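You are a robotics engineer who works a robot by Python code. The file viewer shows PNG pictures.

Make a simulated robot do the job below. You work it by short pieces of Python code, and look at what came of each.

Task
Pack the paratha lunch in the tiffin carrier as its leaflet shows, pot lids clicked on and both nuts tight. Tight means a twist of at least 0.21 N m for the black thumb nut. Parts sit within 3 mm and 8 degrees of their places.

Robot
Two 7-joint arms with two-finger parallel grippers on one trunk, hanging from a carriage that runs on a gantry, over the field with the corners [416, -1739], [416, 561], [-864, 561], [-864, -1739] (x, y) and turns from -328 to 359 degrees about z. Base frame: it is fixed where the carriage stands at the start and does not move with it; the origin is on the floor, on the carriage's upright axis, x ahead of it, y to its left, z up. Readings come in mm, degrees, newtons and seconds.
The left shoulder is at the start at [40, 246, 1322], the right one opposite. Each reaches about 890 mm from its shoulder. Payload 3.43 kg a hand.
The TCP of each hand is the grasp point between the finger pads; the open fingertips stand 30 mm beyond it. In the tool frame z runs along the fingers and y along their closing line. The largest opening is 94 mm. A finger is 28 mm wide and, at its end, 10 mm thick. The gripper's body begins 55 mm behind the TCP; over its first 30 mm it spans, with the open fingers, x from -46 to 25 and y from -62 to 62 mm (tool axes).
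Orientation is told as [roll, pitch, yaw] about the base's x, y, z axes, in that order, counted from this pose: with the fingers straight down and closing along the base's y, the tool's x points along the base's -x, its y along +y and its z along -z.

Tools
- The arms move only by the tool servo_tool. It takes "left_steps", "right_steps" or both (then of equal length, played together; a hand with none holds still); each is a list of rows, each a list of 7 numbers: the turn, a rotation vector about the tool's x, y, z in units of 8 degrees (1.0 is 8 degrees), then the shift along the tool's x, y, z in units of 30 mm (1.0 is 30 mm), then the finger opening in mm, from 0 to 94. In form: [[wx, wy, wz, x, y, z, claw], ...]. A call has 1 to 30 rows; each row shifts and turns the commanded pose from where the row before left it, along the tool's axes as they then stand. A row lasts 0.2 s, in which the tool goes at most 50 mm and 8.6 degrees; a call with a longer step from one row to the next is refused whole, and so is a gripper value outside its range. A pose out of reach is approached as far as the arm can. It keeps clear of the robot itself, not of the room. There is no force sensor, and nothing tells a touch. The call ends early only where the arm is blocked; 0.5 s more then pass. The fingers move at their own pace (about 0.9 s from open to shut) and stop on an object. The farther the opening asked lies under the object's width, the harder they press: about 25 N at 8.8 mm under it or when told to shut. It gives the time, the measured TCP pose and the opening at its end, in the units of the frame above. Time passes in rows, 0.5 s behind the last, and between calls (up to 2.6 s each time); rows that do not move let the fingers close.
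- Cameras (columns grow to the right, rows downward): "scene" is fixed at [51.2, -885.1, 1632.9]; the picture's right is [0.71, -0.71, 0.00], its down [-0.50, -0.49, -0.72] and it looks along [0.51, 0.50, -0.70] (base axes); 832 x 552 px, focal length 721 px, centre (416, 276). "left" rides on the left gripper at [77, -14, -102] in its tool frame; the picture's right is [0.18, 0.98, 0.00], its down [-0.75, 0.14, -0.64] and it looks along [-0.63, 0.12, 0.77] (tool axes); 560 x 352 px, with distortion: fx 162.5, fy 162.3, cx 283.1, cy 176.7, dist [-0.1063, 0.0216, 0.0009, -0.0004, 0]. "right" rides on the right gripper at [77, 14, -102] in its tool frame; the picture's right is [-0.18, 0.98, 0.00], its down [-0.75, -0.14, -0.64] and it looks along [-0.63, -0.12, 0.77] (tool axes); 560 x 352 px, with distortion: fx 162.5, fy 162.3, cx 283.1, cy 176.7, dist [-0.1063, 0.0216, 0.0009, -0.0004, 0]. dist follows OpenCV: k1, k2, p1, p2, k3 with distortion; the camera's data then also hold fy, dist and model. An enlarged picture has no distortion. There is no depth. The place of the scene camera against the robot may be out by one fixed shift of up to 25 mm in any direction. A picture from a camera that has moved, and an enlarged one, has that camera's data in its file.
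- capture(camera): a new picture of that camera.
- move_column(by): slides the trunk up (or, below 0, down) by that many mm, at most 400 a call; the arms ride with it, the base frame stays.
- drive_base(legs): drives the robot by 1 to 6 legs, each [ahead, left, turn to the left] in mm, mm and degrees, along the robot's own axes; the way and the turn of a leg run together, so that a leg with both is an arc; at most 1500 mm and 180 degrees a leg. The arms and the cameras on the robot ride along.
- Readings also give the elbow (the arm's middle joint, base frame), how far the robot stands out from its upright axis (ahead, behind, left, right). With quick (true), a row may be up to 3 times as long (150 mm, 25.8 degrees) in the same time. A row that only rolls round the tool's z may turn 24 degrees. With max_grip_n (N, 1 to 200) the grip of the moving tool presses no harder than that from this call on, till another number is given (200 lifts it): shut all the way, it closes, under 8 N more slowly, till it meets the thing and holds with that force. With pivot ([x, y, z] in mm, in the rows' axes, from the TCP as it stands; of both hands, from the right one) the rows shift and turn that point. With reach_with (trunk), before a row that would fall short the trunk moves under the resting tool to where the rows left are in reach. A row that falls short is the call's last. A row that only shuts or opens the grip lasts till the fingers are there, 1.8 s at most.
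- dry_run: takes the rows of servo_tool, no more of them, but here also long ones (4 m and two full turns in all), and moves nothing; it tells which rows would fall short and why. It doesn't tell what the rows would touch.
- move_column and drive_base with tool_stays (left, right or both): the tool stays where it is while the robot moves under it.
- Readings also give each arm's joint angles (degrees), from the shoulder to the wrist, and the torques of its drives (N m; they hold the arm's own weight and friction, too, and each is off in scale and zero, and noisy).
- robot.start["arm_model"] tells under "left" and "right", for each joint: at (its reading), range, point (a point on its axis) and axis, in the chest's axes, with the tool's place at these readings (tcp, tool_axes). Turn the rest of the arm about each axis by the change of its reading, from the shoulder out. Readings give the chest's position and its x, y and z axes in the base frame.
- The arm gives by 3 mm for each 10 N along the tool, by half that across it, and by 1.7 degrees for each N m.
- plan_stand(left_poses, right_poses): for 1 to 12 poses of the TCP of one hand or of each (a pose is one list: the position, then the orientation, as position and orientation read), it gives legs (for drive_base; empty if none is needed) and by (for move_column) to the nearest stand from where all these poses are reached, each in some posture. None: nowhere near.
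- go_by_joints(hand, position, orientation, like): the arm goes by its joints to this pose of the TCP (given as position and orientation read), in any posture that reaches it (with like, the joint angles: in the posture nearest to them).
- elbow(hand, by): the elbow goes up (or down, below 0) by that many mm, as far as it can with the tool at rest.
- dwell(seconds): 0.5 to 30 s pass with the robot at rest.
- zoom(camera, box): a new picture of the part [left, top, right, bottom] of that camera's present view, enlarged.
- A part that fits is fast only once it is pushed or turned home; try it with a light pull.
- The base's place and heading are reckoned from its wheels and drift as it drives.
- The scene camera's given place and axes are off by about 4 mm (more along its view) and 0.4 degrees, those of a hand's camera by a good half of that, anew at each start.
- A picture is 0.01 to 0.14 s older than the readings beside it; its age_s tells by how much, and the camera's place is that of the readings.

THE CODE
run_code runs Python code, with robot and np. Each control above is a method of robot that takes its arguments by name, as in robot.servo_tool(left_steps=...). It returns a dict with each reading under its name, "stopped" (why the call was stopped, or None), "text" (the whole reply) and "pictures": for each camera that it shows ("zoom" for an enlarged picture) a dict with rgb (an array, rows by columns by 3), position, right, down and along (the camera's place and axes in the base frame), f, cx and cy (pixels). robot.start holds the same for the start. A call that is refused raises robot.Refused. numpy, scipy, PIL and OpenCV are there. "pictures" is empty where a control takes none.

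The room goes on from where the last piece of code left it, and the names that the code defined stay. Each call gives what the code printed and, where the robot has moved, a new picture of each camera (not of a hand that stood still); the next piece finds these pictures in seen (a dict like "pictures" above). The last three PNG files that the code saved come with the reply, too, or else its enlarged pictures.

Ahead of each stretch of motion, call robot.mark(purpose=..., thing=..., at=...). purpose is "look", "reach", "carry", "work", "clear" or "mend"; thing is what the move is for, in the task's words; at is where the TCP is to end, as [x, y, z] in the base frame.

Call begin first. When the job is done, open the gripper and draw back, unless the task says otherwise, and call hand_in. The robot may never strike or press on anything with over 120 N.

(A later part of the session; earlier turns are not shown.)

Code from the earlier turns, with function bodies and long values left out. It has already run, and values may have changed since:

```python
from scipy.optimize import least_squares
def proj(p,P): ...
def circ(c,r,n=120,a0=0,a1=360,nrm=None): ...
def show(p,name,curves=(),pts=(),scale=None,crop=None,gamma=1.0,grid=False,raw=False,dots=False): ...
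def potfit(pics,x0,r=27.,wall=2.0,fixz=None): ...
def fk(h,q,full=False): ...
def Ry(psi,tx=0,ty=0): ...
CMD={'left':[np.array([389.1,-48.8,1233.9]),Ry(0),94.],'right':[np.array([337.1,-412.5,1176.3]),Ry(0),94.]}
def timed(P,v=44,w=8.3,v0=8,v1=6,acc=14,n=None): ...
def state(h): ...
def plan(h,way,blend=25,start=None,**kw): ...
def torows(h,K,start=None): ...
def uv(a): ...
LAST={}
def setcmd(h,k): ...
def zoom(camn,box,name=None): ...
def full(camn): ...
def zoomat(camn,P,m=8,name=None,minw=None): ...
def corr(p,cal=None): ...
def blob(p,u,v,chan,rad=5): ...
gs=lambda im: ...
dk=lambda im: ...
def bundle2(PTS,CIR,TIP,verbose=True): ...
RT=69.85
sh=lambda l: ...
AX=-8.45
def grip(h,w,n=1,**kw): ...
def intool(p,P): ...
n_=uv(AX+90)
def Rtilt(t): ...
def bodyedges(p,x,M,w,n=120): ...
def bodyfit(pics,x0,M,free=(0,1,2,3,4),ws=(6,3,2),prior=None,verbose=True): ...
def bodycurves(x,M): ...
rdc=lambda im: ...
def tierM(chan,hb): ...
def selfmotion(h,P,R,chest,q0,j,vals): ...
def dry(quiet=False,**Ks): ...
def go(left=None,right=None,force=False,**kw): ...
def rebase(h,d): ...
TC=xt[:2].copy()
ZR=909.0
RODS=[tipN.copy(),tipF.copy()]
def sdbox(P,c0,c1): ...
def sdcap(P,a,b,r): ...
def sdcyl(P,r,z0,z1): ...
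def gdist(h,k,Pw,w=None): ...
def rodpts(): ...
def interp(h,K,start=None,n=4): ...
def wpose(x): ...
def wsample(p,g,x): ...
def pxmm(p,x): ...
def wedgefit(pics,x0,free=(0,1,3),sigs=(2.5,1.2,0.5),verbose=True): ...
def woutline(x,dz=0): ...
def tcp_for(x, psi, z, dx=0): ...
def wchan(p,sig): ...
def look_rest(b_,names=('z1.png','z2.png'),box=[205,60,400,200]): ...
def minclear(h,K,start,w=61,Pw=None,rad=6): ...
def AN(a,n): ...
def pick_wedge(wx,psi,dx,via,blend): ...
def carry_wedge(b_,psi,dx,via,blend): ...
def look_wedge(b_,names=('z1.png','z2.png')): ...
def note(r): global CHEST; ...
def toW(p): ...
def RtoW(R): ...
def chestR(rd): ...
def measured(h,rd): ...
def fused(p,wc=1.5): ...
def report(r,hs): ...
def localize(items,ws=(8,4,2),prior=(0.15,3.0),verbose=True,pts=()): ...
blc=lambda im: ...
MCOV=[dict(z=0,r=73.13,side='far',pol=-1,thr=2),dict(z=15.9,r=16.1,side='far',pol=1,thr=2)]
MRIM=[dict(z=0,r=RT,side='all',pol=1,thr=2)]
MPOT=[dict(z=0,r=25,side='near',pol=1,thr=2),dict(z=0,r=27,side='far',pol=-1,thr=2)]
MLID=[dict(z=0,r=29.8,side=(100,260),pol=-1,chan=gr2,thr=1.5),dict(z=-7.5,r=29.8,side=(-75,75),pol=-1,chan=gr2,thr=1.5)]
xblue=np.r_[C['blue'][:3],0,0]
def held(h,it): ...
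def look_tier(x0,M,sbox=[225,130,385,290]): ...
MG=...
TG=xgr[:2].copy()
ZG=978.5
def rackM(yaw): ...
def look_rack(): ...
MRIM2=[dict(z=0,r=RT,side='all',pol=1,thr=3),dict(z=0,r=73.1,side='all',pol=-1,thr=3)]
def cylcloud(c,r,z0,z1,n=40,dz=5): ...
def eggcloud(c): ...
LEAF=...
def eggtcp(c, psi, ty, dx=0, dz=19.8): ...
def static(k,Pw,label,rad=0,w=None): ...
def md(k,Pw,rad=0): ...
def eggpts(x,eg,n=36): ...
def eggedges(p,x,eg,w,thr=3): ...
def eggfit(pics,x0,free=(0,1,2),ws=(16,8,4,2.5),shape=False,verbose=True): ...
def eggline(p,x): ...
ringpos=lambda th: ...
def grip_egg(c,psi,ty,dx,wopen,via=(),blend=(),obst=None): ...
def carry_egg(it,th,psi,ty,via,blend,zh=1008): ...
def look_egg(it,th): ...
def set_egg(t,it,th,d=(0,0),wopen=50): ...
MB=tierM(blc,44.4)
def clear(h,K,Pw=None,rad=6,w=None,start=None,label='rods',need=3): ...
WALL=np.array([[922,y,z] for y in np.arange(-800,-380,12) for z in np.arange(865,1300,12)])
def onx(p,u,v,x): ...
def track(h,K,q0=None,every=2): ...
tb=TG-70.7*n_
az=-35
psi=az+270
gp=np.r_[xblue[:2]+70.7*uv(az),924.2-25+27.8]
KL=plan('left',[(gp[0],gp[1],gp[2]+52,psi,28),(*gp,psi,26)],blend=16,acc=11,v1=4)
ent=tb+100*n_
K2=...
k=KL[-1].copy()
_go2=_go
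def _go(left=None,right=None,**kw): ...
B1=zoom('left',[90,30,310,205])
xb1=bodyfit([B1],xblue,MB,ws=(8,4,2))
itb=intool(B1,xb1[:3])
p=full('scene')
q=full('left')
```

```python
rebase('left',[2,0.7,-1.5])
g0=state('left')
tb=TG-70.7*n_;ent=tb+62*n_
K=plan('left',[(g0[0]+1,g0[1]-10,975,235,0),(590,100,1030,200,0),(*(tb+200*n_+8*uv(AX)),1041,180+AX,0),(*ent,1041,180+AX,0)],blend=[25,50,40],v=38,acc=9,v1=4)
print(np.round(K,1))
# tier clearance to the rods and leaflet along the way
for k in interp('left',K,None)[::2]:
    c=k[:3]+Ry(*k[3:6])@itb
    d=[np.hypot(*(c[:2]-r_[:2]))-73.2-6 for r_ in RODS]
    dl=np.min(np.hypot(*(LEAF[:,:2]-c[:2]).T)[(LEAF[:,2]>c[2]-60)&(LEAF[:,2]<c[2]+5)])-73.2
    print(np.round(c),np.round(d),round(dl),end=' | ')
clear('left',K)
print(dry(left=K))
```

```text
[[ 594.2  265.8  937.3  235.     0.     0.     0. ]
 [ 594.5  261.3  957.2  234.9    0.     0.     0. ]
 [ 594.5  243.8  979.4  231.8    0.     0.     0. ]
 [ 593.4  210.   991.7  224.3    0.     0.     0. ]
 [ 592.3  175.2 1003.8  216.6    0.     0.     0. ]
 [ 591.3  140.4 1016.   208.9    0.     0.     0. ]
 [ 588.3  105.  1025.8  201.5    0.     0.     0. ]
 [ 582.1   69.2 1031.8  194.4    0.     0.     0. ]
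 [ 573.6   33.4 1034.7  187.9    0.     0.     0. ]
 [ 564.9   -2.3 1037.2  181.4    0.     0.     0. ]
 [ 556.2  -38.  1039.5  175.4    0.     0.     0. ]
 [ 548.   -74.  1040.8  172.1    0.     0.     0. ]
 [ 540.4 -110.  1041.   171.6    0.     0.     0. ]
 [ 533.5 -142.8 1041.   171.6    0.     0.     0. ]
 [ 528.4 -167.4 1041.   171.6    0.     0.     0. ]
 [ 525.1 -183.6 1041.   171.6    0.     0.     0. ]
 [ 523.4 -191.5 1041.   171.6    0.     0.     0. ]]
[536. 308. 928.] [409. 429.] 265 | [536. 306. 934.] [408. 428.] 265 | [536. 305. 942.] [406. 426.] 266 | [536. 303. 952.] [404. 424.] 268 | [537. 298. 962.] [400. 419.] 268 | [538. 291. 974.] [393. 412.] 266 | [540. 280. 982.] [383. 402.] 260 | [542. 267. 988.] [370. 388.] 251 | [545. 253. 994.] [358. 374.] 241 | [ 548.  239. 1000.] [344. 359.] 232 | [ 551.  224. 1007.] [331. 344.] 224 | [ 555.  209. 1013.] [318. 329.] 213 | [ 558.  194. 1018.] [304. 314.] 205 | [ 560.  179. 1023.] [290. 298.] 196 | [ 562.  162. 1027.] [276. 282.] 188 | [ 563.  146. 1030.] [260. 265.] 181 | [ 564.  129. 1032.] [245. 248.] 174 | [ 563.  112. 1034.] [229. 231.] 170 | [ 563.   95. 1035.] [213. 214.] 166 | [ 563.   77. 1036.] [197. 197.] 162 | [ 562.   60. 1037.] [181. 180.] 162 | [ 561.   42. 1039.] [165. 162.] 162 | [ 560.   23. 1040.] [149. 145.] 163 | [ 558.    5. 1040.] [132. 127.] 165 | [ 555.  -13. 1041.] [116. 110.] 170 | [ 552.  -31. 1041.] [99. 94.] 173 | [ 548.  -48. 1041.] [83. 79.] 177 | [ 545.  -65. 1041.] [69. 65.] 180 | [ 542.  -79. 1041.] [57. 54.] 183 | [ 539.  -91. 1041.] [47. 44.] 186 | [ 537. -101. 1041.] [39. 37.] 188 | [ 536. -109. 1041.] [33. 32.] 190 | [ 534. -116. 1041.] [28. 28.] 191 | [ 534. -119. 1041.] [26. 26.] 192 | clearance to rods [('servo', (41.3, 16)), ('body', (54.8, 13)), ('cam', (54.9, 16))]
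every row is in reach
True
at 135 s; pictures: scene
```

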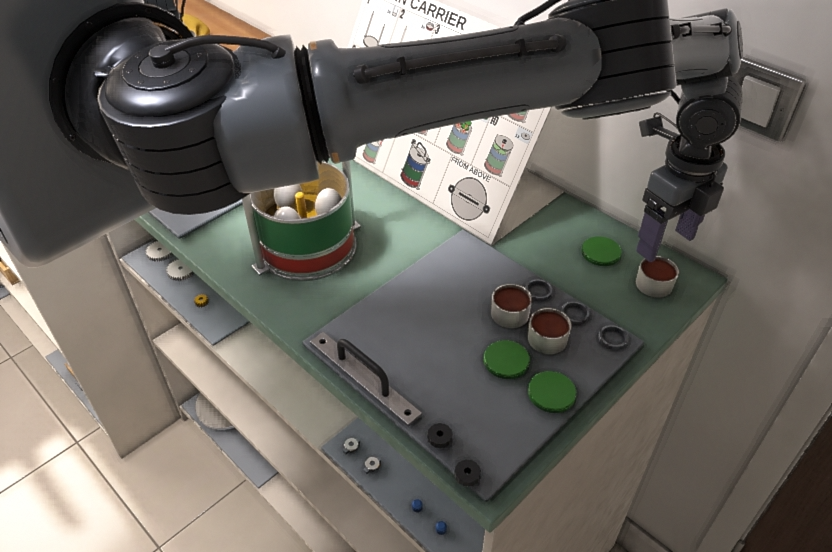

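```python
K=plan('left',[(g0[0]+1,g0[1]-10,975,235,0),(590,100,1035,200,0),(*(tb+200*n_+8*uv(AX)),1047,180+AX,0),(*ent,1047,180+AX,0)],blend=[25,50,40],v=38,acc=9,v1=4)
robot.mark(purpose='carry',thing='blue tier',at=[float(tb[0]),float(tb[1]),1027.])
r=go(left=K)
a=zoom('left',[90,30,310,205]);b=zoom('scene',[225,90,405,290])
x0=np.r_[held('left',itb),0,0]
x1=bodyfit([a],x0,MRIM2,ws=(8,4,2));print(intool(a,x1[:3]))
show(a,'z1.png',bodycurves(x1,MRIM2)+[circ([*TG,ZG],RT)]);show(b,'z2.png',bodycurves(x1,MB)+[circ([*TG,ZG],RT)])
```

```text
left cmd [ 523.4  -191.54 1047.    171.55    0.      0.      0.  ] | read-cmd [ 0.6  -1.16 -0.6 ] [-0.41 -0.04  0.42] w 6.3 
    fk-cmd [ 0.95 -0.57 -1.14] q [105.1, 10.2, -106.3, 125.2, -70.3, 4.4, 15.7] tq [14.31, 0.83, 5.51, -0.95, -0.08, 0.01, -0.06] chest [220.5, -204.1, 1326.5]
[ 532.84 -120.63 1042.94    3.25   -0.13] [(20, 0.66), (23, 0.62)]
[ -0.78 -71.9    3.29]
at 139 s; pictures: scene, left, z1.png, z2.png
```

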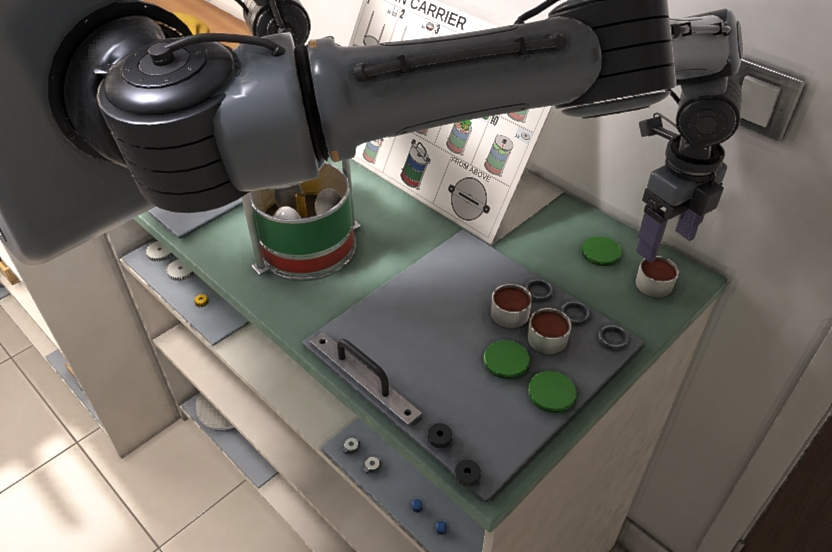

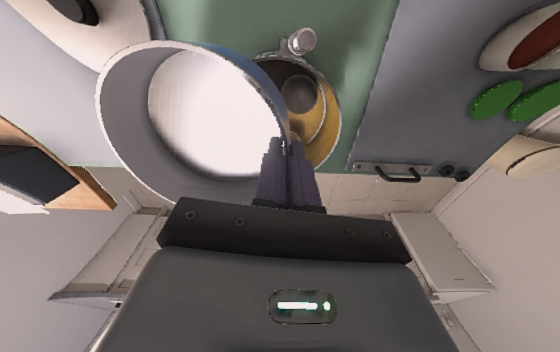

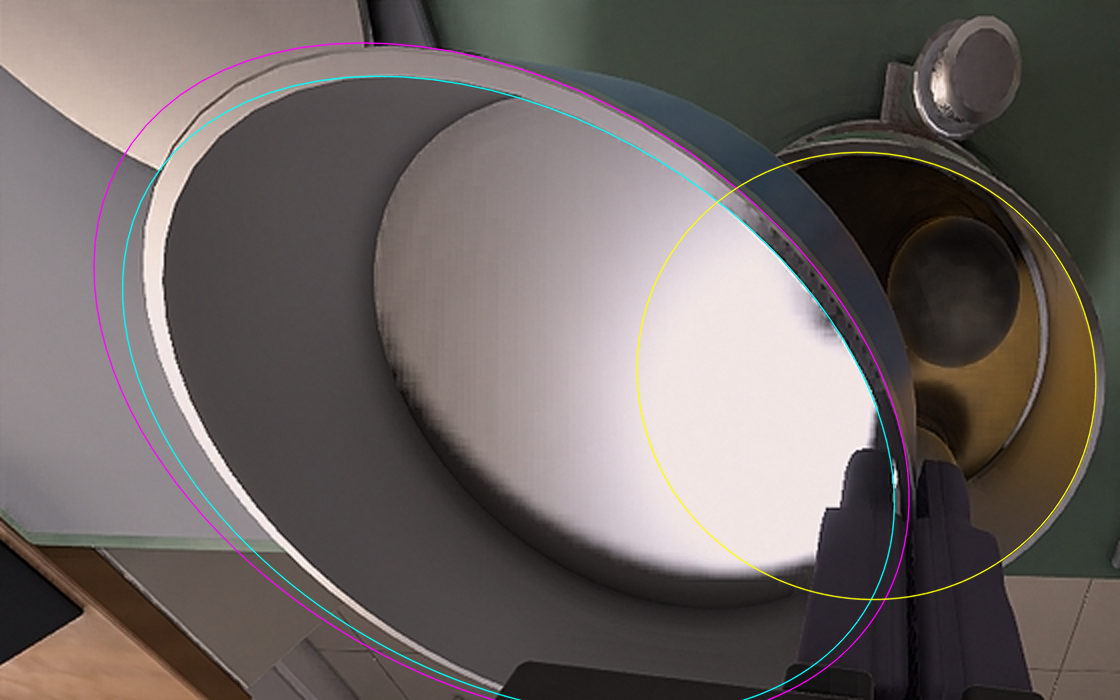

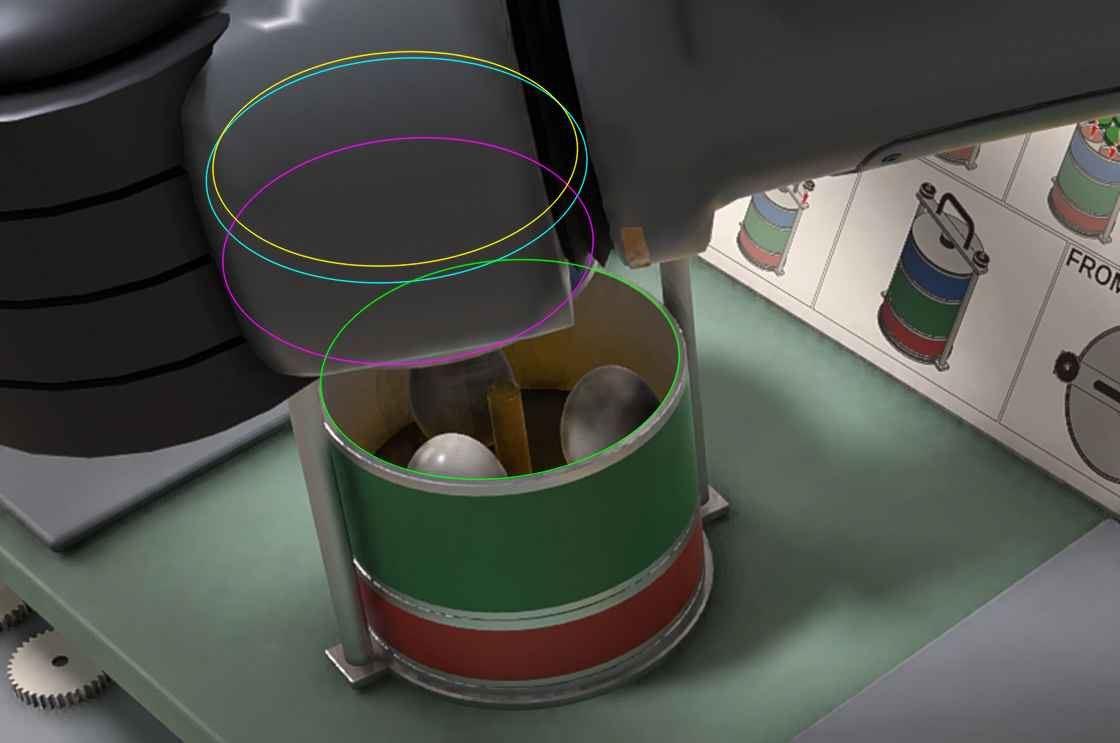

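```python
best=[]
for t in (-4,-6,-8,-10):
    x0=np.r_[held('left',itb)+[0,0,70*np.sin(np.radians(t))],t*np.cos(np.radians(AX)),t*np.sin(np.radians(AX))]
    x1=bodyfit([a],x0,MRIM2,ws=(12,8,4,2));print('   ',intool(a,x1[:3]))
    best.append(x1)
x1=best[1]
show(a,'z1.png',bodycurves(x1,MRIM2)+[circ([*TG,ZG],RT)])
```

```text
[ 532.85 -120.23 1042.26   -2.48    1.08] [(62, 0.35), (50, 0.47)]
    [ -0.83 -72.31   3.97]
[ 532.97 -118.6  1040.45   -2.06    1.83] [(60, 0.39), (56, 0.56)]
    [ -0.94 -73.94   5.77]
[ 533.   -120.56 1036.56   -4.43   -3.22] [(21, 0.43), (26, 0.73)]
    [ -0.64 -72.02   9.67]
[ 532.93 -120.78 1034.67   -3.34   -3.6 ] [(18, 0.32), (31, 0.58)]
    [ -0.68 -71.81  11.56]
at 139 s; pictures: z1.png
```

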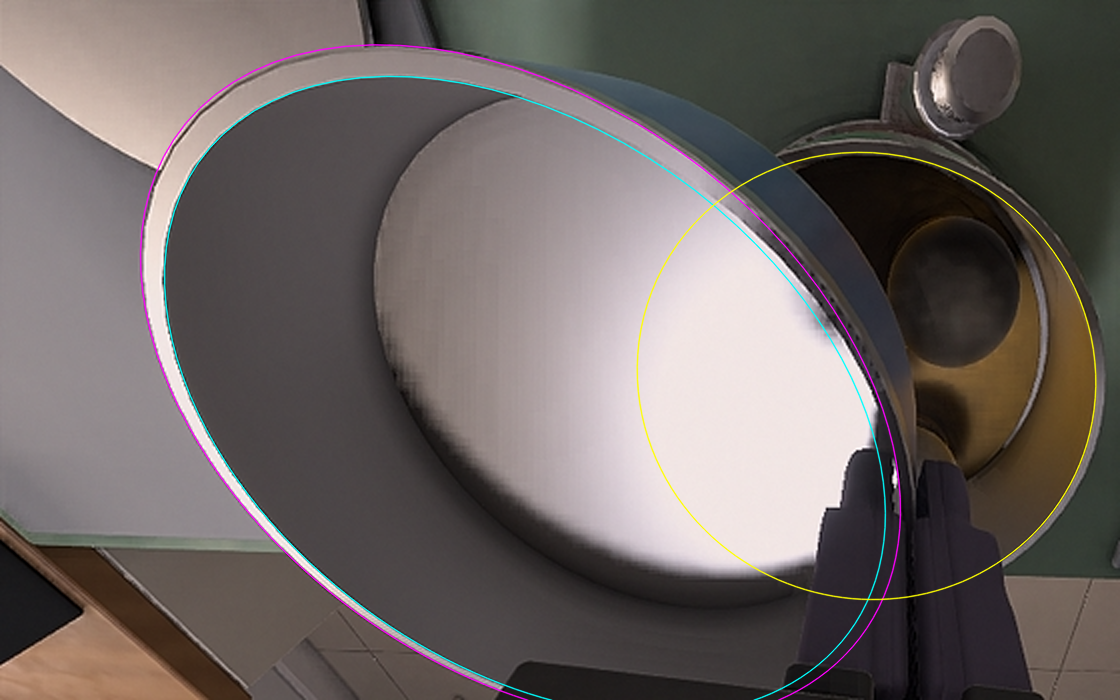

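```python
M3=MRIM2+[dict(z=0,r=69.85,side='all',pol=-1,thr=6)]
x1=bodyfit([a],best[0],MRIM2,ws=(4,3,2));print(intool(a,x1[:3]))
a2=zoom('left',[230,45,310,160])
show(a,'z1.png',bodycurves(x1,MRIM2)+[circ([*TG,ZG],RT)],dots=True)
show(a2,'z2.png',bodycurves(x1,MRIM2)+[circ([*TG,ZG],RT)],dots=True,gamma=0.7,grid=50)
```

```text
[ 532.82 -120.71 1042.92   -2.74    0.9 ] [(63, 0.4), (49, 0.46)]
[ -0.8  -71.82   3.31]
at 139 s; pictures: z1.png, z2.png
```

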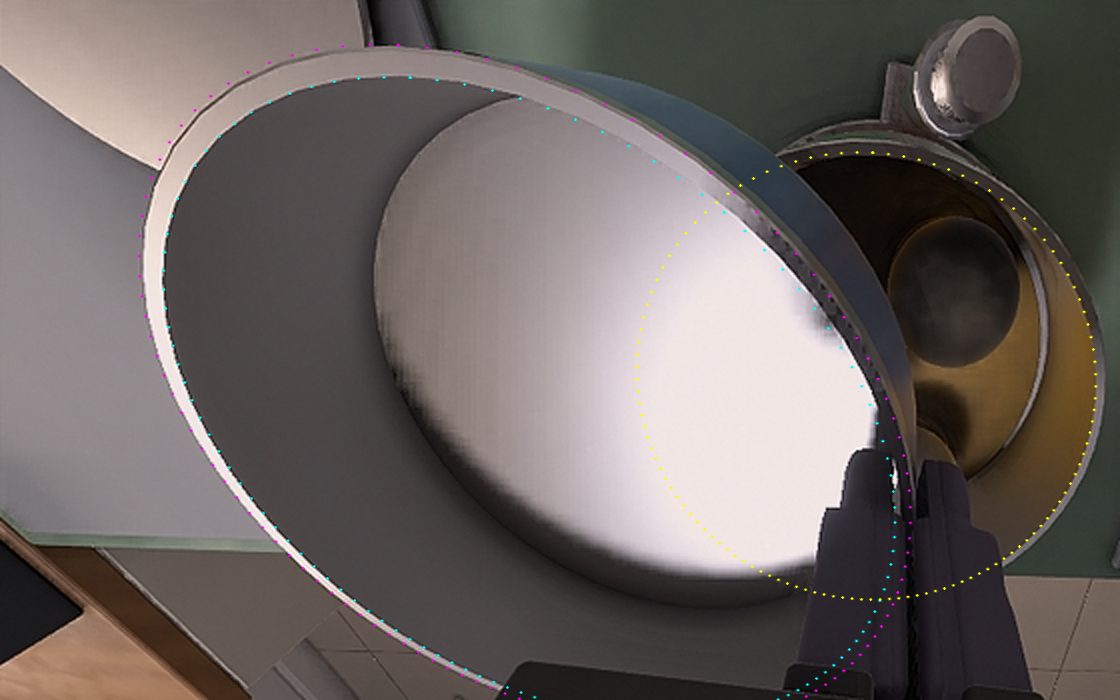

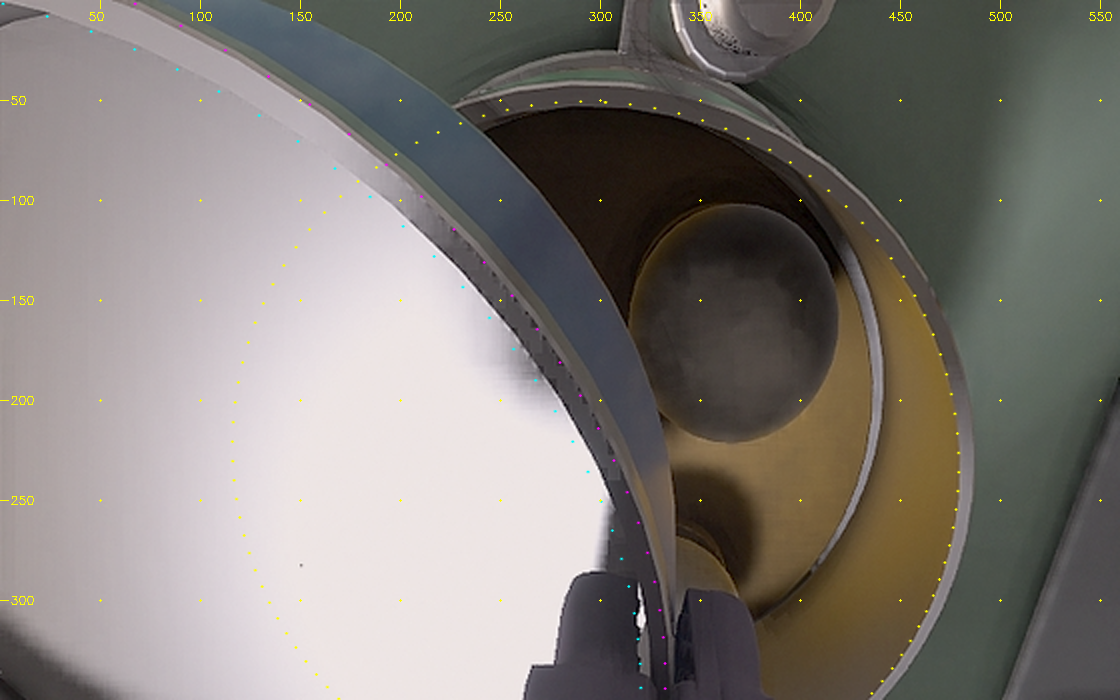

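```python
def fit_blue(a,a2,x0,mask2):
    x=np.array(x0,float)
    for w in (6,4,2):
        a2['mask']=mask2
        E=bodyedges(a,x,MRIM2,min(w,4))+bodyedges(a2,x,[dict(z=0,r=69.85,side='all',pol=-1,thr=5)],w+2,n=240)
        del a2['mask']
        def f(y,sep=False):
            R=Rtilt(y[3:5]);r=[((proj(q,y[:3]+loc@R.T)-uv_)*N).sum(1) for q,loc,uv_,N in E]
            return r if sep else np.concatenate(r)
        s=least_squares(f,x,loss='cauchy',f_scale=0.7);x=s.x
    print(x,[(len(r),round(float(np.median(np.abs(r))),2)) for r in f(x,True)],'in tool',intool(a,x[:3]))
    return x
m2=lambda uv_:(uv_[:,0]>212)&(uv_[:,0]<305)&(uv_[:,1]>115)&(uv_[:,1]<248)
x1=fit_blue(a,a2,x1,m2)
show(a2,'z2.png',bodycurves(x1,MRIM2)+[circ([*TG,ZG],RT)],dots=True,gamma=0.7,grid=50)
a3=zoom('left',[245,15,355,175])
show(a3,'z1.png',[circ([*TG,ZG],RT),circ([*TG,ZG],73.1),circ([*RODS[1][:2],RODS[1][2]],4),circ([*RODS[1][:2],1047],6),circ([*RODS[0][:2],RODS[0][2]],4)],dots=True,gamma=0.7,grid=50)
print(RODS)
```

```text
[ 532.86 -122.09 1043.56   -2.29    0.39] [(61, 0.26), (53, 0.49), (17, 0.12)] in tool [ -0.56 -70.45   2.68]
[array([ 442.37, -171.54, 1072.67]), array([ 605.29, -195.84, 1072.67])]
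at 139 s; pictures: z2.png, z1.png
```

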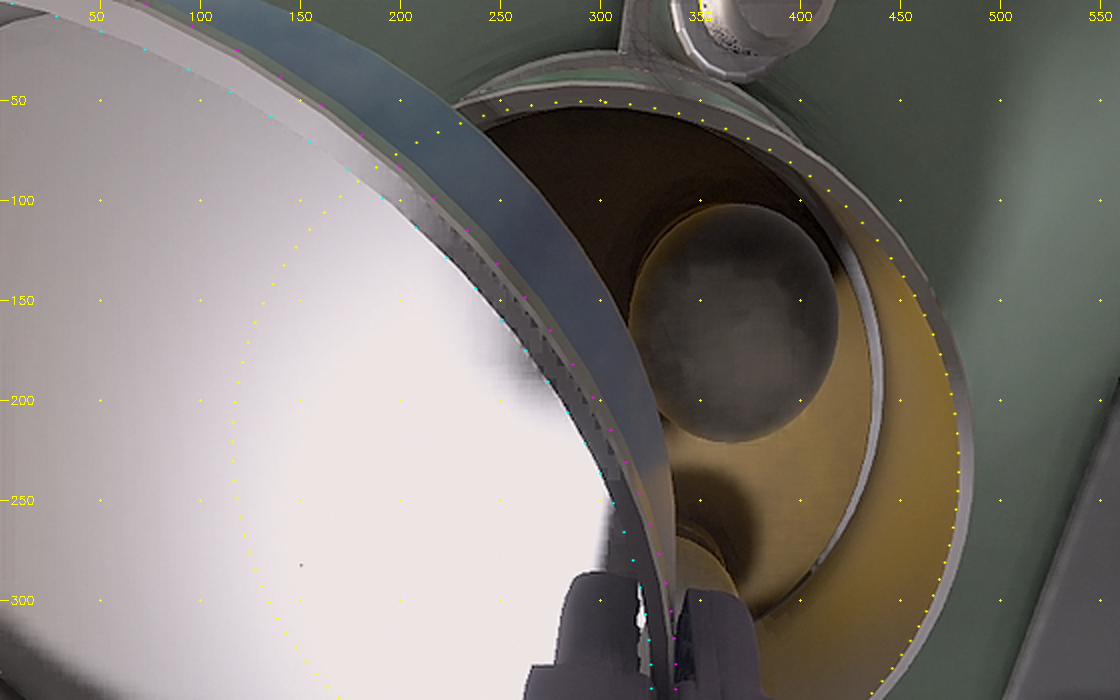

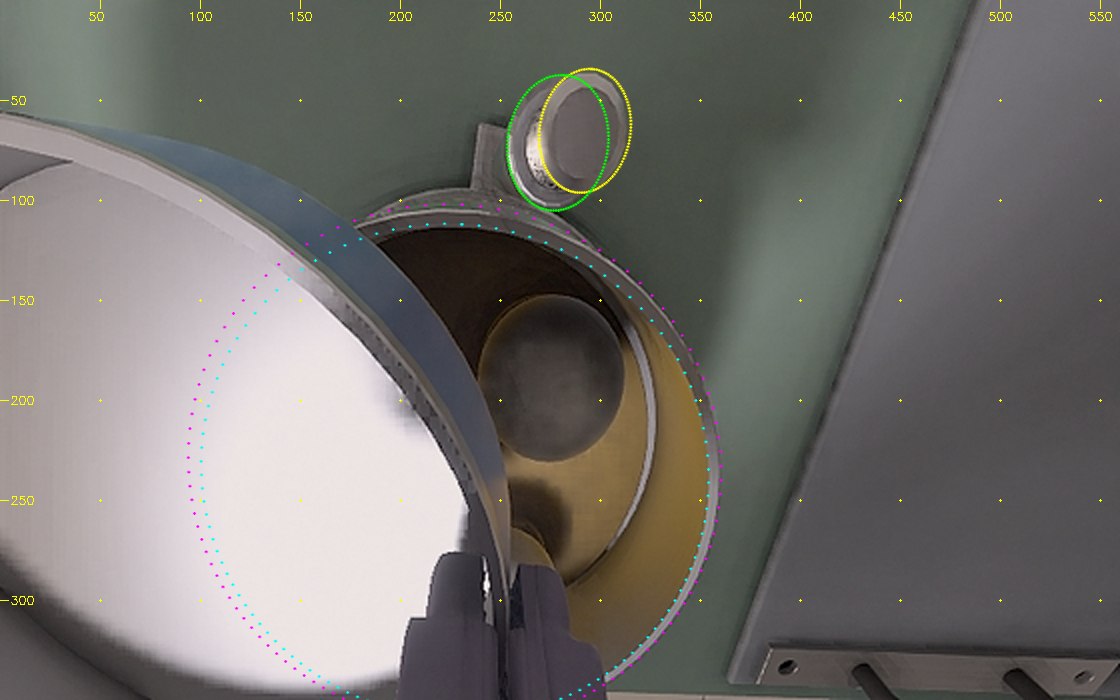

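```python
itb=intool(a,x1[:3]);nb=Rtilt(x1[3:5])[:,2]@corr(a)['tool'][1];print(itb,nb)
a3['mask']=lambda uv_:(uv_[:,0]>195)&~((uv_[:,0]<305)&(uv_[:,1]>200))
print(corr(a3)['tool'][0]-state('left')[:3])
xg=bodyfit([a3],[*TG,ZG,0,0],MRIM,free=(0,1),ws=(5,3,2));print('green seen at',xg[:2]-TG,(xg[:2]-TG)@uv(AX),(xg[:2]-TG)@n_)
cb=corr(a)['tool'][0]+corr(a)['tool'][1]@itb
print('blue - green seen: along',(cb[:2]-xg[:2])@uv(AX),'across',(cb[:2]-xg[:2])@n_)
mid=(RODS[0]+RODS[1])/2;print('rods mid - TG along',(mid[:2]-TG)@uv(AX))
```

```text
[ -0.56 -70.45   2.68] [ 0.   -0.04 -1.  ]
[ 0.16 -0.37 -0.42]
[ 524.12 -183.1   978.5     0.      0.  ] [(40, 0.12)]
green seen at [-0.56 -0.16] -0.5324967105243439 -0.2452058051438646
blue - green seen: along -0.3166591480382984 across 61.63233229375764
rods mid - TG along -0.7309409763635588
at 139 s; pictures: none, as the robot has not moved
```

```python
s=state('left');R2=Ry(180+AX,2.0,0)
off=R2@itb;print(off)
tgt=np.r_[TG-off[:2],1036.5]
K=plan('left',[(*(0.5*(s[:2]+tgt[:2])),1041,180+AX,2.0,0,0),(*tgt,180+AX,2.0,0,0)],blend=20,v=22,acc=6,v0=6,v1=3)
print(np.round(K,1))
robot.mark(purpose='carry',thing='blue tier',at=[float(tgt[0]),float(tgt[1]),1027.5])
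r=go(left=K)
a=zoom('left',[90,30,310,205]);a2=zoom('left',[230,45,310,160]);b=zoom('scene',[225,120,385,290])
pos,R=corr(a)['tool'];nw=R@nb
x0=np.r_[pos+R@itb,np.degrees(-nw[1]),np.degrees(nw[0])];print(x0)
x1=fit_blue(a,a2,x0,m2)
show(a,'z1.png',bodycurves(x1,MRIM2)+[circ([*TG,ZG],RT)],dots=True);show(b,'z2.png',bodycurves(x1,MB)+[circ([*TG,ZG],73.1)],dots=True)
```

```text
[ 9.81 69.82 -0.22]
[[ 522.4 -198.7 1045.6  171.6    0.5    0.     0. ]
 [ 520.8 -210.2 1043.4  171.6    1.2    0.     0. ]
 [ 518.6 -225.7 1040.6  171.6    1.8    0.     0. ]
 [ 516.8 -239.  1038.5  171.6    2.     0.     0. ]
 [ 515.5 -248.1 1037.2  171.6    2.     0.     0. ]
 [ 514.9 -252.8 1036.5  171.6    2.     0.     0. ]]
left cmd [ 514.87 -252.76 1036.5   171.55    2.      0.      0.  ] | read-cmd [-0.11 -0.44  0.3 ] [-0.23 -0.17  0.12] w 6.3 
    fk-cmd [ 1.61 -1.74  0.29] q [106.8, -3.1, -107.7, 115.8, -67.9, 7.8, 19.3] tq [14.06, 2.6, 5.5, -0.98, -0.22, 0.07, -0.04] chest [220.6, -204.4, 1326.2]
[ 524.76 -183.54 1036.38   -0.21    0.05]
[ 524.78 -183.46 1036.26   -0.15    0.1 ] [(62, 0.28), (46, 0.52), (18, 0.1)] in tool [ -0.55 -70.54   2.8 ]
at 140 s; pictures: scene, left, z1.png, z2.png
```

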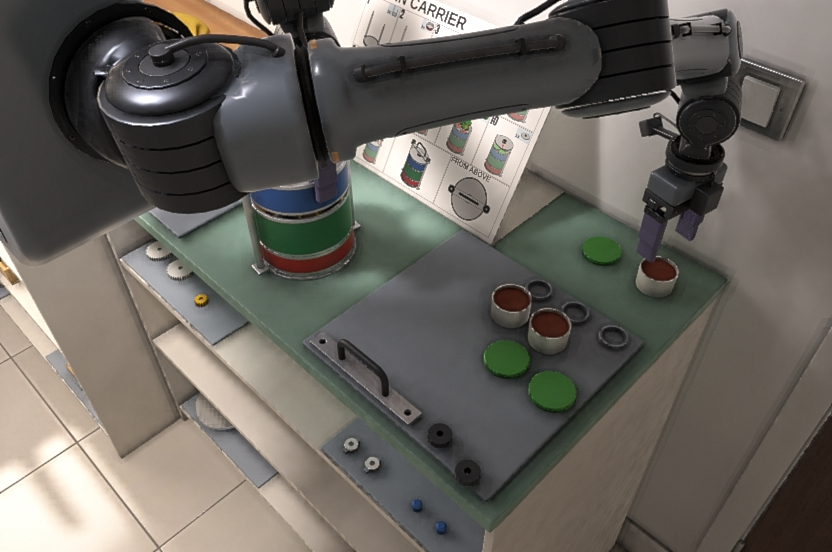

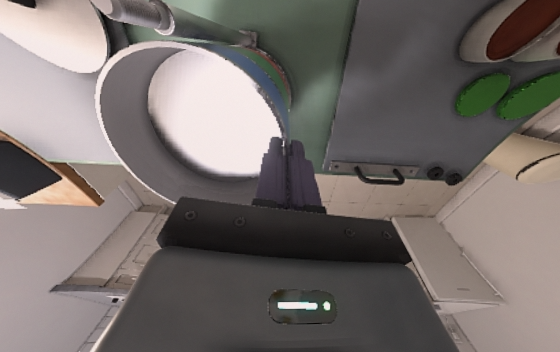

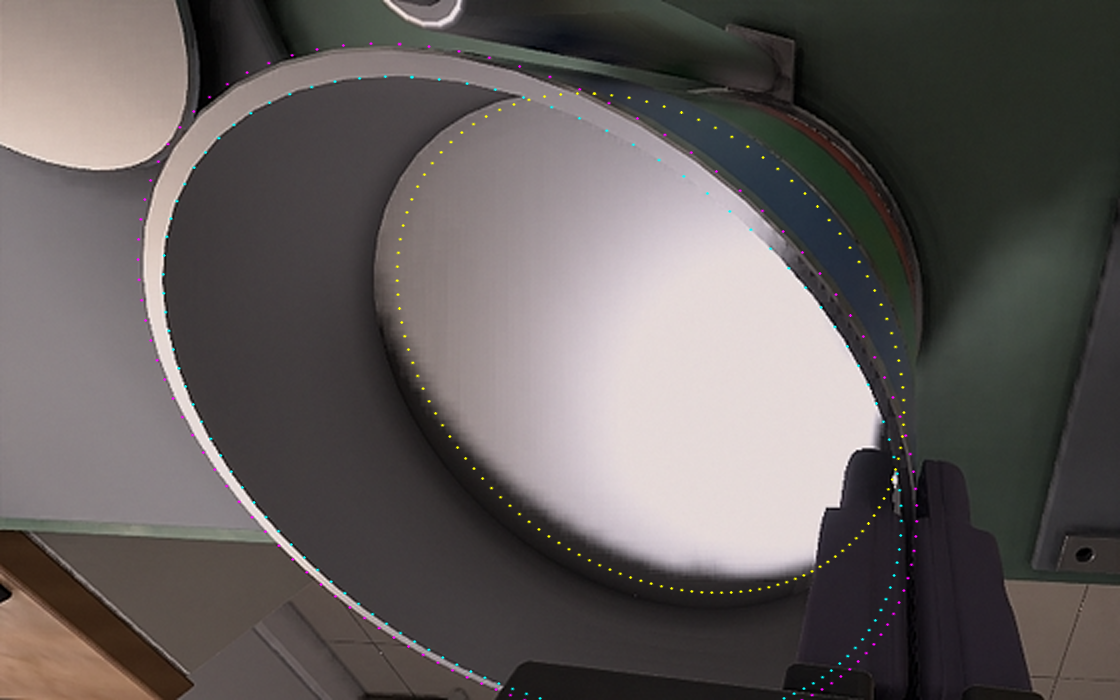

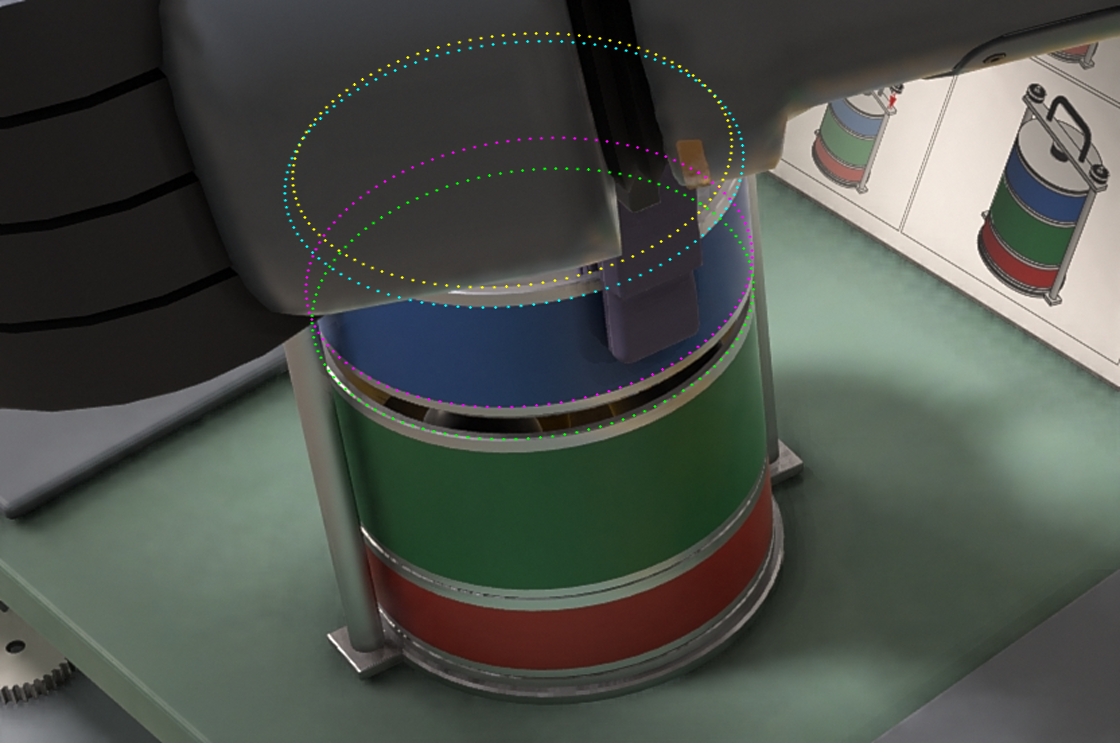

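```python
b['mask']=lambda uv_:(uv_[:,1]>(325-(uv_[:,0]-250)*0.2)/ (1120/b['rgb'].shape[1])*1.0) if False else np.ones(len(uv_),bool)
del b['mask']
xs=bodyfit([b],x1,MB[:2],free=(0,1),ws=(4,2));xgs=bodyfit([b],[*TG,ZG,0,0],MG[:2],free=(0,1),ws=(4,2))
print('blue-green (scene)',xs[:2]-xgs[:2],' blue(hand)-TG',x1[:2]-TG)
```

```text
[ 525.4  -183.91 1036.26   -0.15    0.1 ] [(22, 0.17), (43, 0.12)]
[ 524.6  -182.87  978.5     0.      0.  ] [(43, 0.94), (43, 0.48)]
blue-green (scene) [ 0.8  -1.04]  blue(hand)-TG [ 0.1  -0.52]
at 140 s; pictures: none, as the robot has not moved
```

```python
s=state('left')
K=plan('left',[(s[0]-0.5,s[1]+0.8,1032.5,180+AX,2.0,0,0),(s[0]-0.5,s[1]+0.8,1027.0,180+AX,2.0,0,0)],blend=2,v=5,acc=4,v0=4,v1=2)
print(np.round(K,1))
robot.mark(purpose='carry',thing='blue tier',at=[float(s[0]),float(s[1]),1027.])
r=go(left=K)
a=zoom('left',[90,30,310,205]);a2=zoom('left',[230,45,310,160]);b=zoom('scene',[225,120,385,290])
pos,R=corr(a)['tool'];nw=R@nb
x0=np.r_[pos+R@itb,np.degrees(-nw[1]),np.degrees(nw[0])];print(x0)
x1=fit_blue(a,a2,x0,m2)
xs=bodyfit([b],x1,MB[:2],free=(0,1,2),ws=(4,2),prior=[2,2,2,1,1])
show(b,'z2.png',bodycurves(np.r_[TG,1027.4,0,0],MB[:2]),dots=True)
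```

```text
[[ 514.5 -252.1 1033.1  171.6    2.     0.     0. ]
 [ 514.4 -252.  1029.5  171.6    2.     0.     0. ]
 [ 514.4 -252.  1027.   171.6    2.     0.     0. ]]
left cmd [ 514.37 -251.96 1027.    171.55    2.      0.      0.  ] | read-cmd [ 2.29 -1.64  1.  ] [-0.23 -0.17  0.12] w 6.3 
    fk-cmd [ 2.26 -1.17  0.99] q [105.9, -3.2, -108.7, 115.6, -67.4, 6.6, 19.2] tq [14.01, 2.14, 4.87, -0.8, -0.83, -0.01, 0.06] chest [220.5, -204.4, 1326.2]
[ 525.32 -182.5  1027.32   -0.19    0.01]
[ 525.31 -182.5  1027.52   -0.09   -0.08] [(62, 0.28), (47, 0.48), (17, 0.11)] in tool [ -0.57 -70.46   2.48]
[ 525.51 -181.73 1026.8    -0.09   -0.08] [(26, 0.19), (43, 0.13)]
at 141 s; pictures: scene, left, z2.png
```

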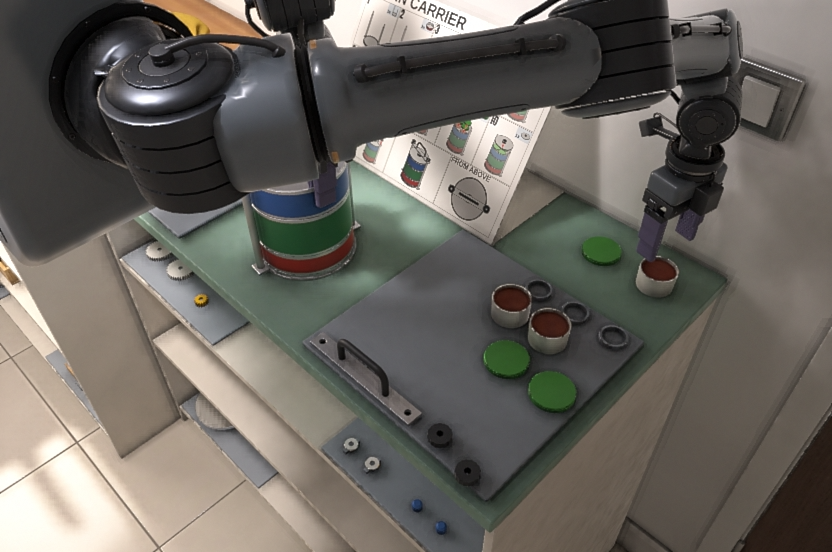

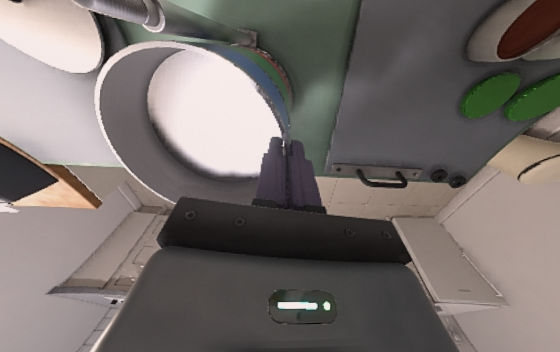

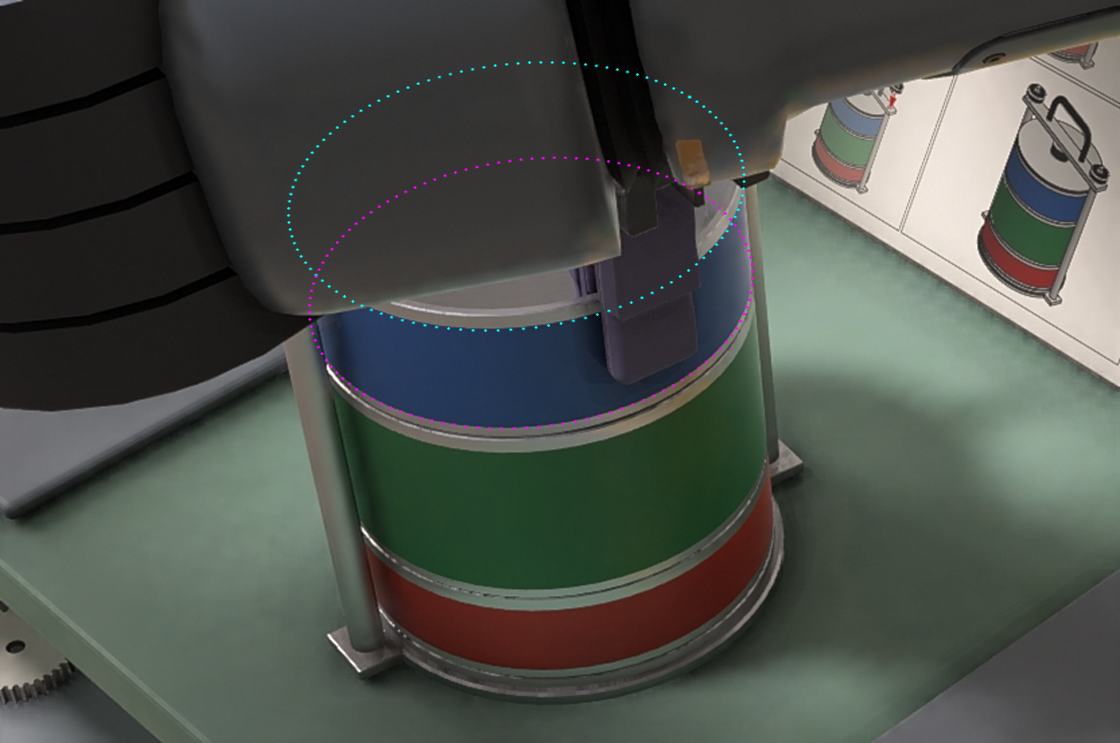

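```python
pr=zoomat('right',circ([829.15,-616.1,897.1],34),m=6)
ps=zoomat('scene',circ([829.15,-616.1,885],40),m=6)
xp=potfit([pr],[829.15,-616.1,897.1],fixz=897.1);xp2=potfit([pr,ps],[829.15,-616.1,897.1])
show(pr,'z1.png',[circ(xp,27),circ(xp,25)],dots=True)
s=state('left')
KL=plan('left',[(s[0],s[1],1072,180+AX,0,0,22),(*(TG+60*n_),1095,180+AX,0,0,30),(640.3,60.2,1100,165,0,0,50)],blend=[20,50],v=42,acc=12,start=np.r_[s[:6],22])
clear('left',KL,start=np.r_[s[:6],22]);clear('left',KL,LEAF,0,label='leaflet');print(dry(left=KL));track('left',KL)
```

```text
[ 831.05 -616.14  897.1 ] 0.4048573766145286 58
[ 830.49 -616.66  895.48] 0.6081382744793395 90
clearance to rods [('body', (58.0, 0)), ('servo', (58.2, 0)), ('tip', (60.7, 4))]
clearance to leaflet [('cam', (149.2, 11)), ('tip', (169.0, 11)), ('boom', (175.4, 11))]
every row is in reach
True
[514, -252, 1040, 172] [112, -4, -111, 117, -61, 10, 21] 0 19
[519, -219, 1078, 172] [118, 4, -110, 124, -59, 14, 21] 0 20
[533, -141, 1091, 171] [121, 18, -113, 133, -61, 13, 13] 0 11
[566, -68, 1097, 170] [122, 32, -118, 133, -65, 13, -3] 0 11
[607, 2, 1098, 167] [123, 42, -123, 128, -68, 14, -22] 0 16
[635, 50, 1100, 165] [124, 48, -126, 122, -70, 14, -35] 0 14
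[640, 60, 1100, 165] [125, 49, -126, 121, -71, 14, -37] 0 13
at 141 s; pictures: scene, z1.png
```

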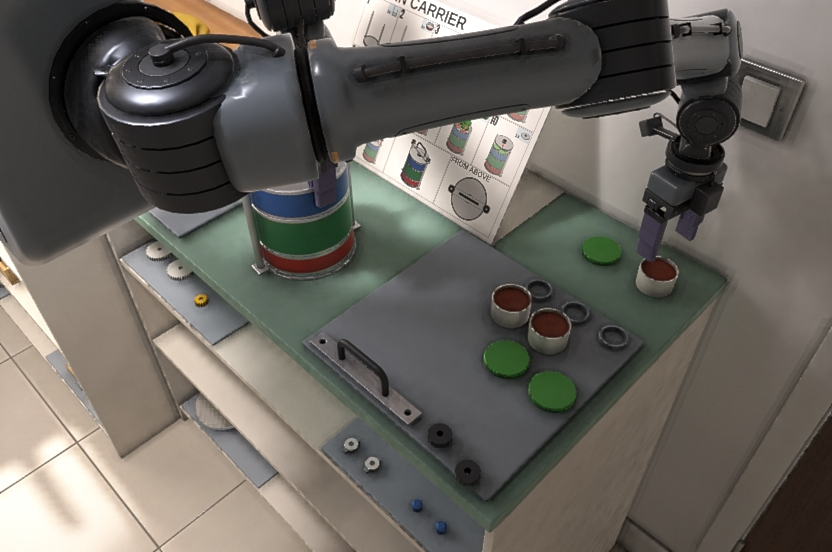

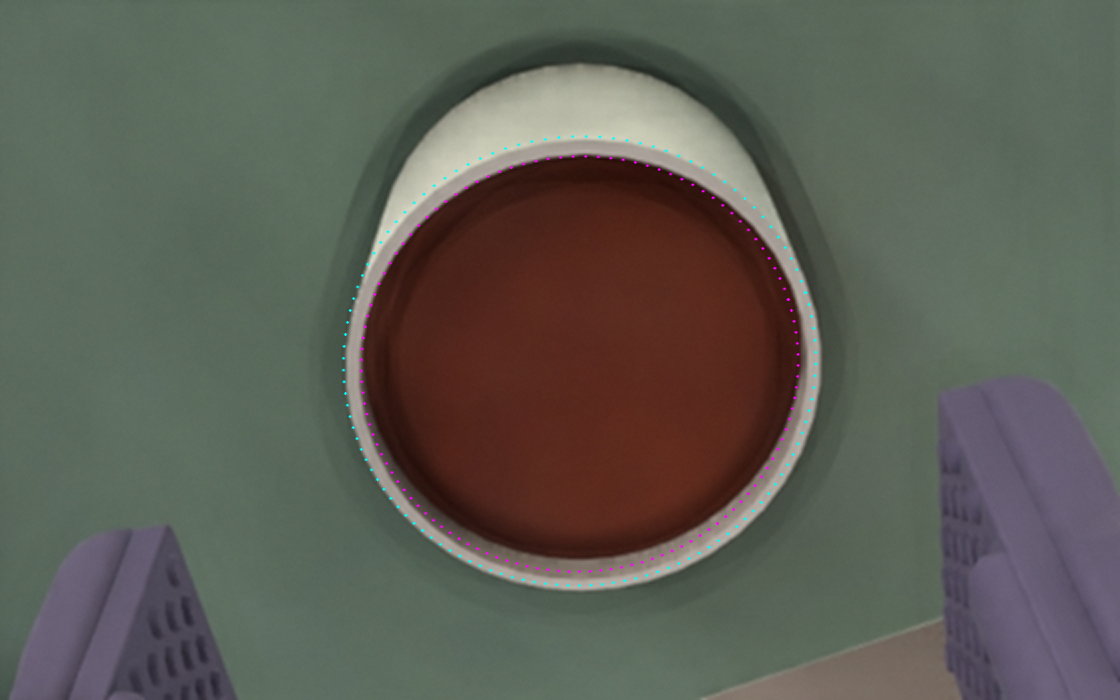

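```python
robot.mark(purpose='clear',thing='blue tier',at=[640.,60.,1095.])
r=grip('left',22)
s=state('left')
KL=plan('left',[(s[0],s[1],1072,180+AX,0,0,22),(*(TG+60*n_),1090,180+AX,0,0,30),(640.3,60.2,1095,165,0,0,50)],blend=[20,50],v=42,acc=12)
e=corr(pr)['tool'][0]-state('right')[:3];print('tool-cmd',e)
P3=np.array([831.2,-616.3])
g=P3+4*uv(258)-e[:2]*0.5
KR=plan('right',[(*g,945,258,68),(*g,911,258,68)],blend=10,v=16,acc=6,v0=5,v1=3)
clear('right',KR,WALL,0,label='wall');print(len(KL),len(KR))
r=go(left=KL,right=KR)
pr=zoomat('right',circ([*P3,897.1],40),m=6)
xp=potfit([pr],[*P3,897.1],fixz=897.1);print(intool(pr,xp))
show(pr,'z1.png',[circ(xp,27),circ(xp,25)],dots=True)
pl=zoomat('left',circ([*TG,1027.4],80),m=6);show(pl,'z2.png',[circ([*TG,1027.4],RT)],dots=True)
b=zoom('scene',[225,120,385,290]);show(b,'z3.png',bodycurves(np.r_[TG,1027.4,0,0],MB[:2]),dots=True)
```

```text
left cmd [ 514.37 -251.96 1027.    171.55    2.      0.     22.  ] | read-cmd [ 2.39  0.16 -1.2 ] [-0.23 -0.17  0.12] w 22.3 
    fk-cmd [ 3.29  0.19 -0.33] q [105.8, -3.1, -108.9, 115.6, -67.4, 6.4, 19.0] tq [14.08, 1.27, 5.55, -0.85, -0.27, 0.05, 0.0] chest [220.6, -204.3, 1326.1]
tool-cmd [-0.19  0.05 -0.12]
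clearance to wall [('cam', (31.9, 4)), ('j6', (36.5, 3)), ('slide', (38.1, 5))]
12 6
left cmd [ 640.3   60.2 1095.   165.     0.     0.    50. ] | read-cmd [-0.27  0.34 -0.3 ] [-0.05 -0.19  0.27] w 50.4 
    fk-cmd [ 0.49 -0.4   0.83] q [119.3, 51.0, -120.1, 120.7, -75.0, 11.9, -38.0] tq [14.21, -4.49, 5.75, -1.3, -0.06, -0.03, 0.04] chest [220.6, -204.4, 1326.3]
right cmd [ 830.47 -620.24  911.    258.      0.      0.     68.  ] | read-cmd [-2.29  0.38 -0.7 ] [0.   0.   0.07] w 67.7 
    fk-cmd [ 0.19 -0.38  0.52] q [88.3, 31.2, -128.3, 47.7, -57.9, 24.0, -144.2] tq [21.37, -0.08, 4.14, -4.43, -0.13, 0.06, -0.03] chest [220.6, -204.4, 1326.3]
[ 831.39 -615.86  897.1 ] 0.7535335074776608 104
[ 4.76  0.49 13.56]
at 145 s; pictures: scene, right, left, z1.png, z2.png, z3.png
```

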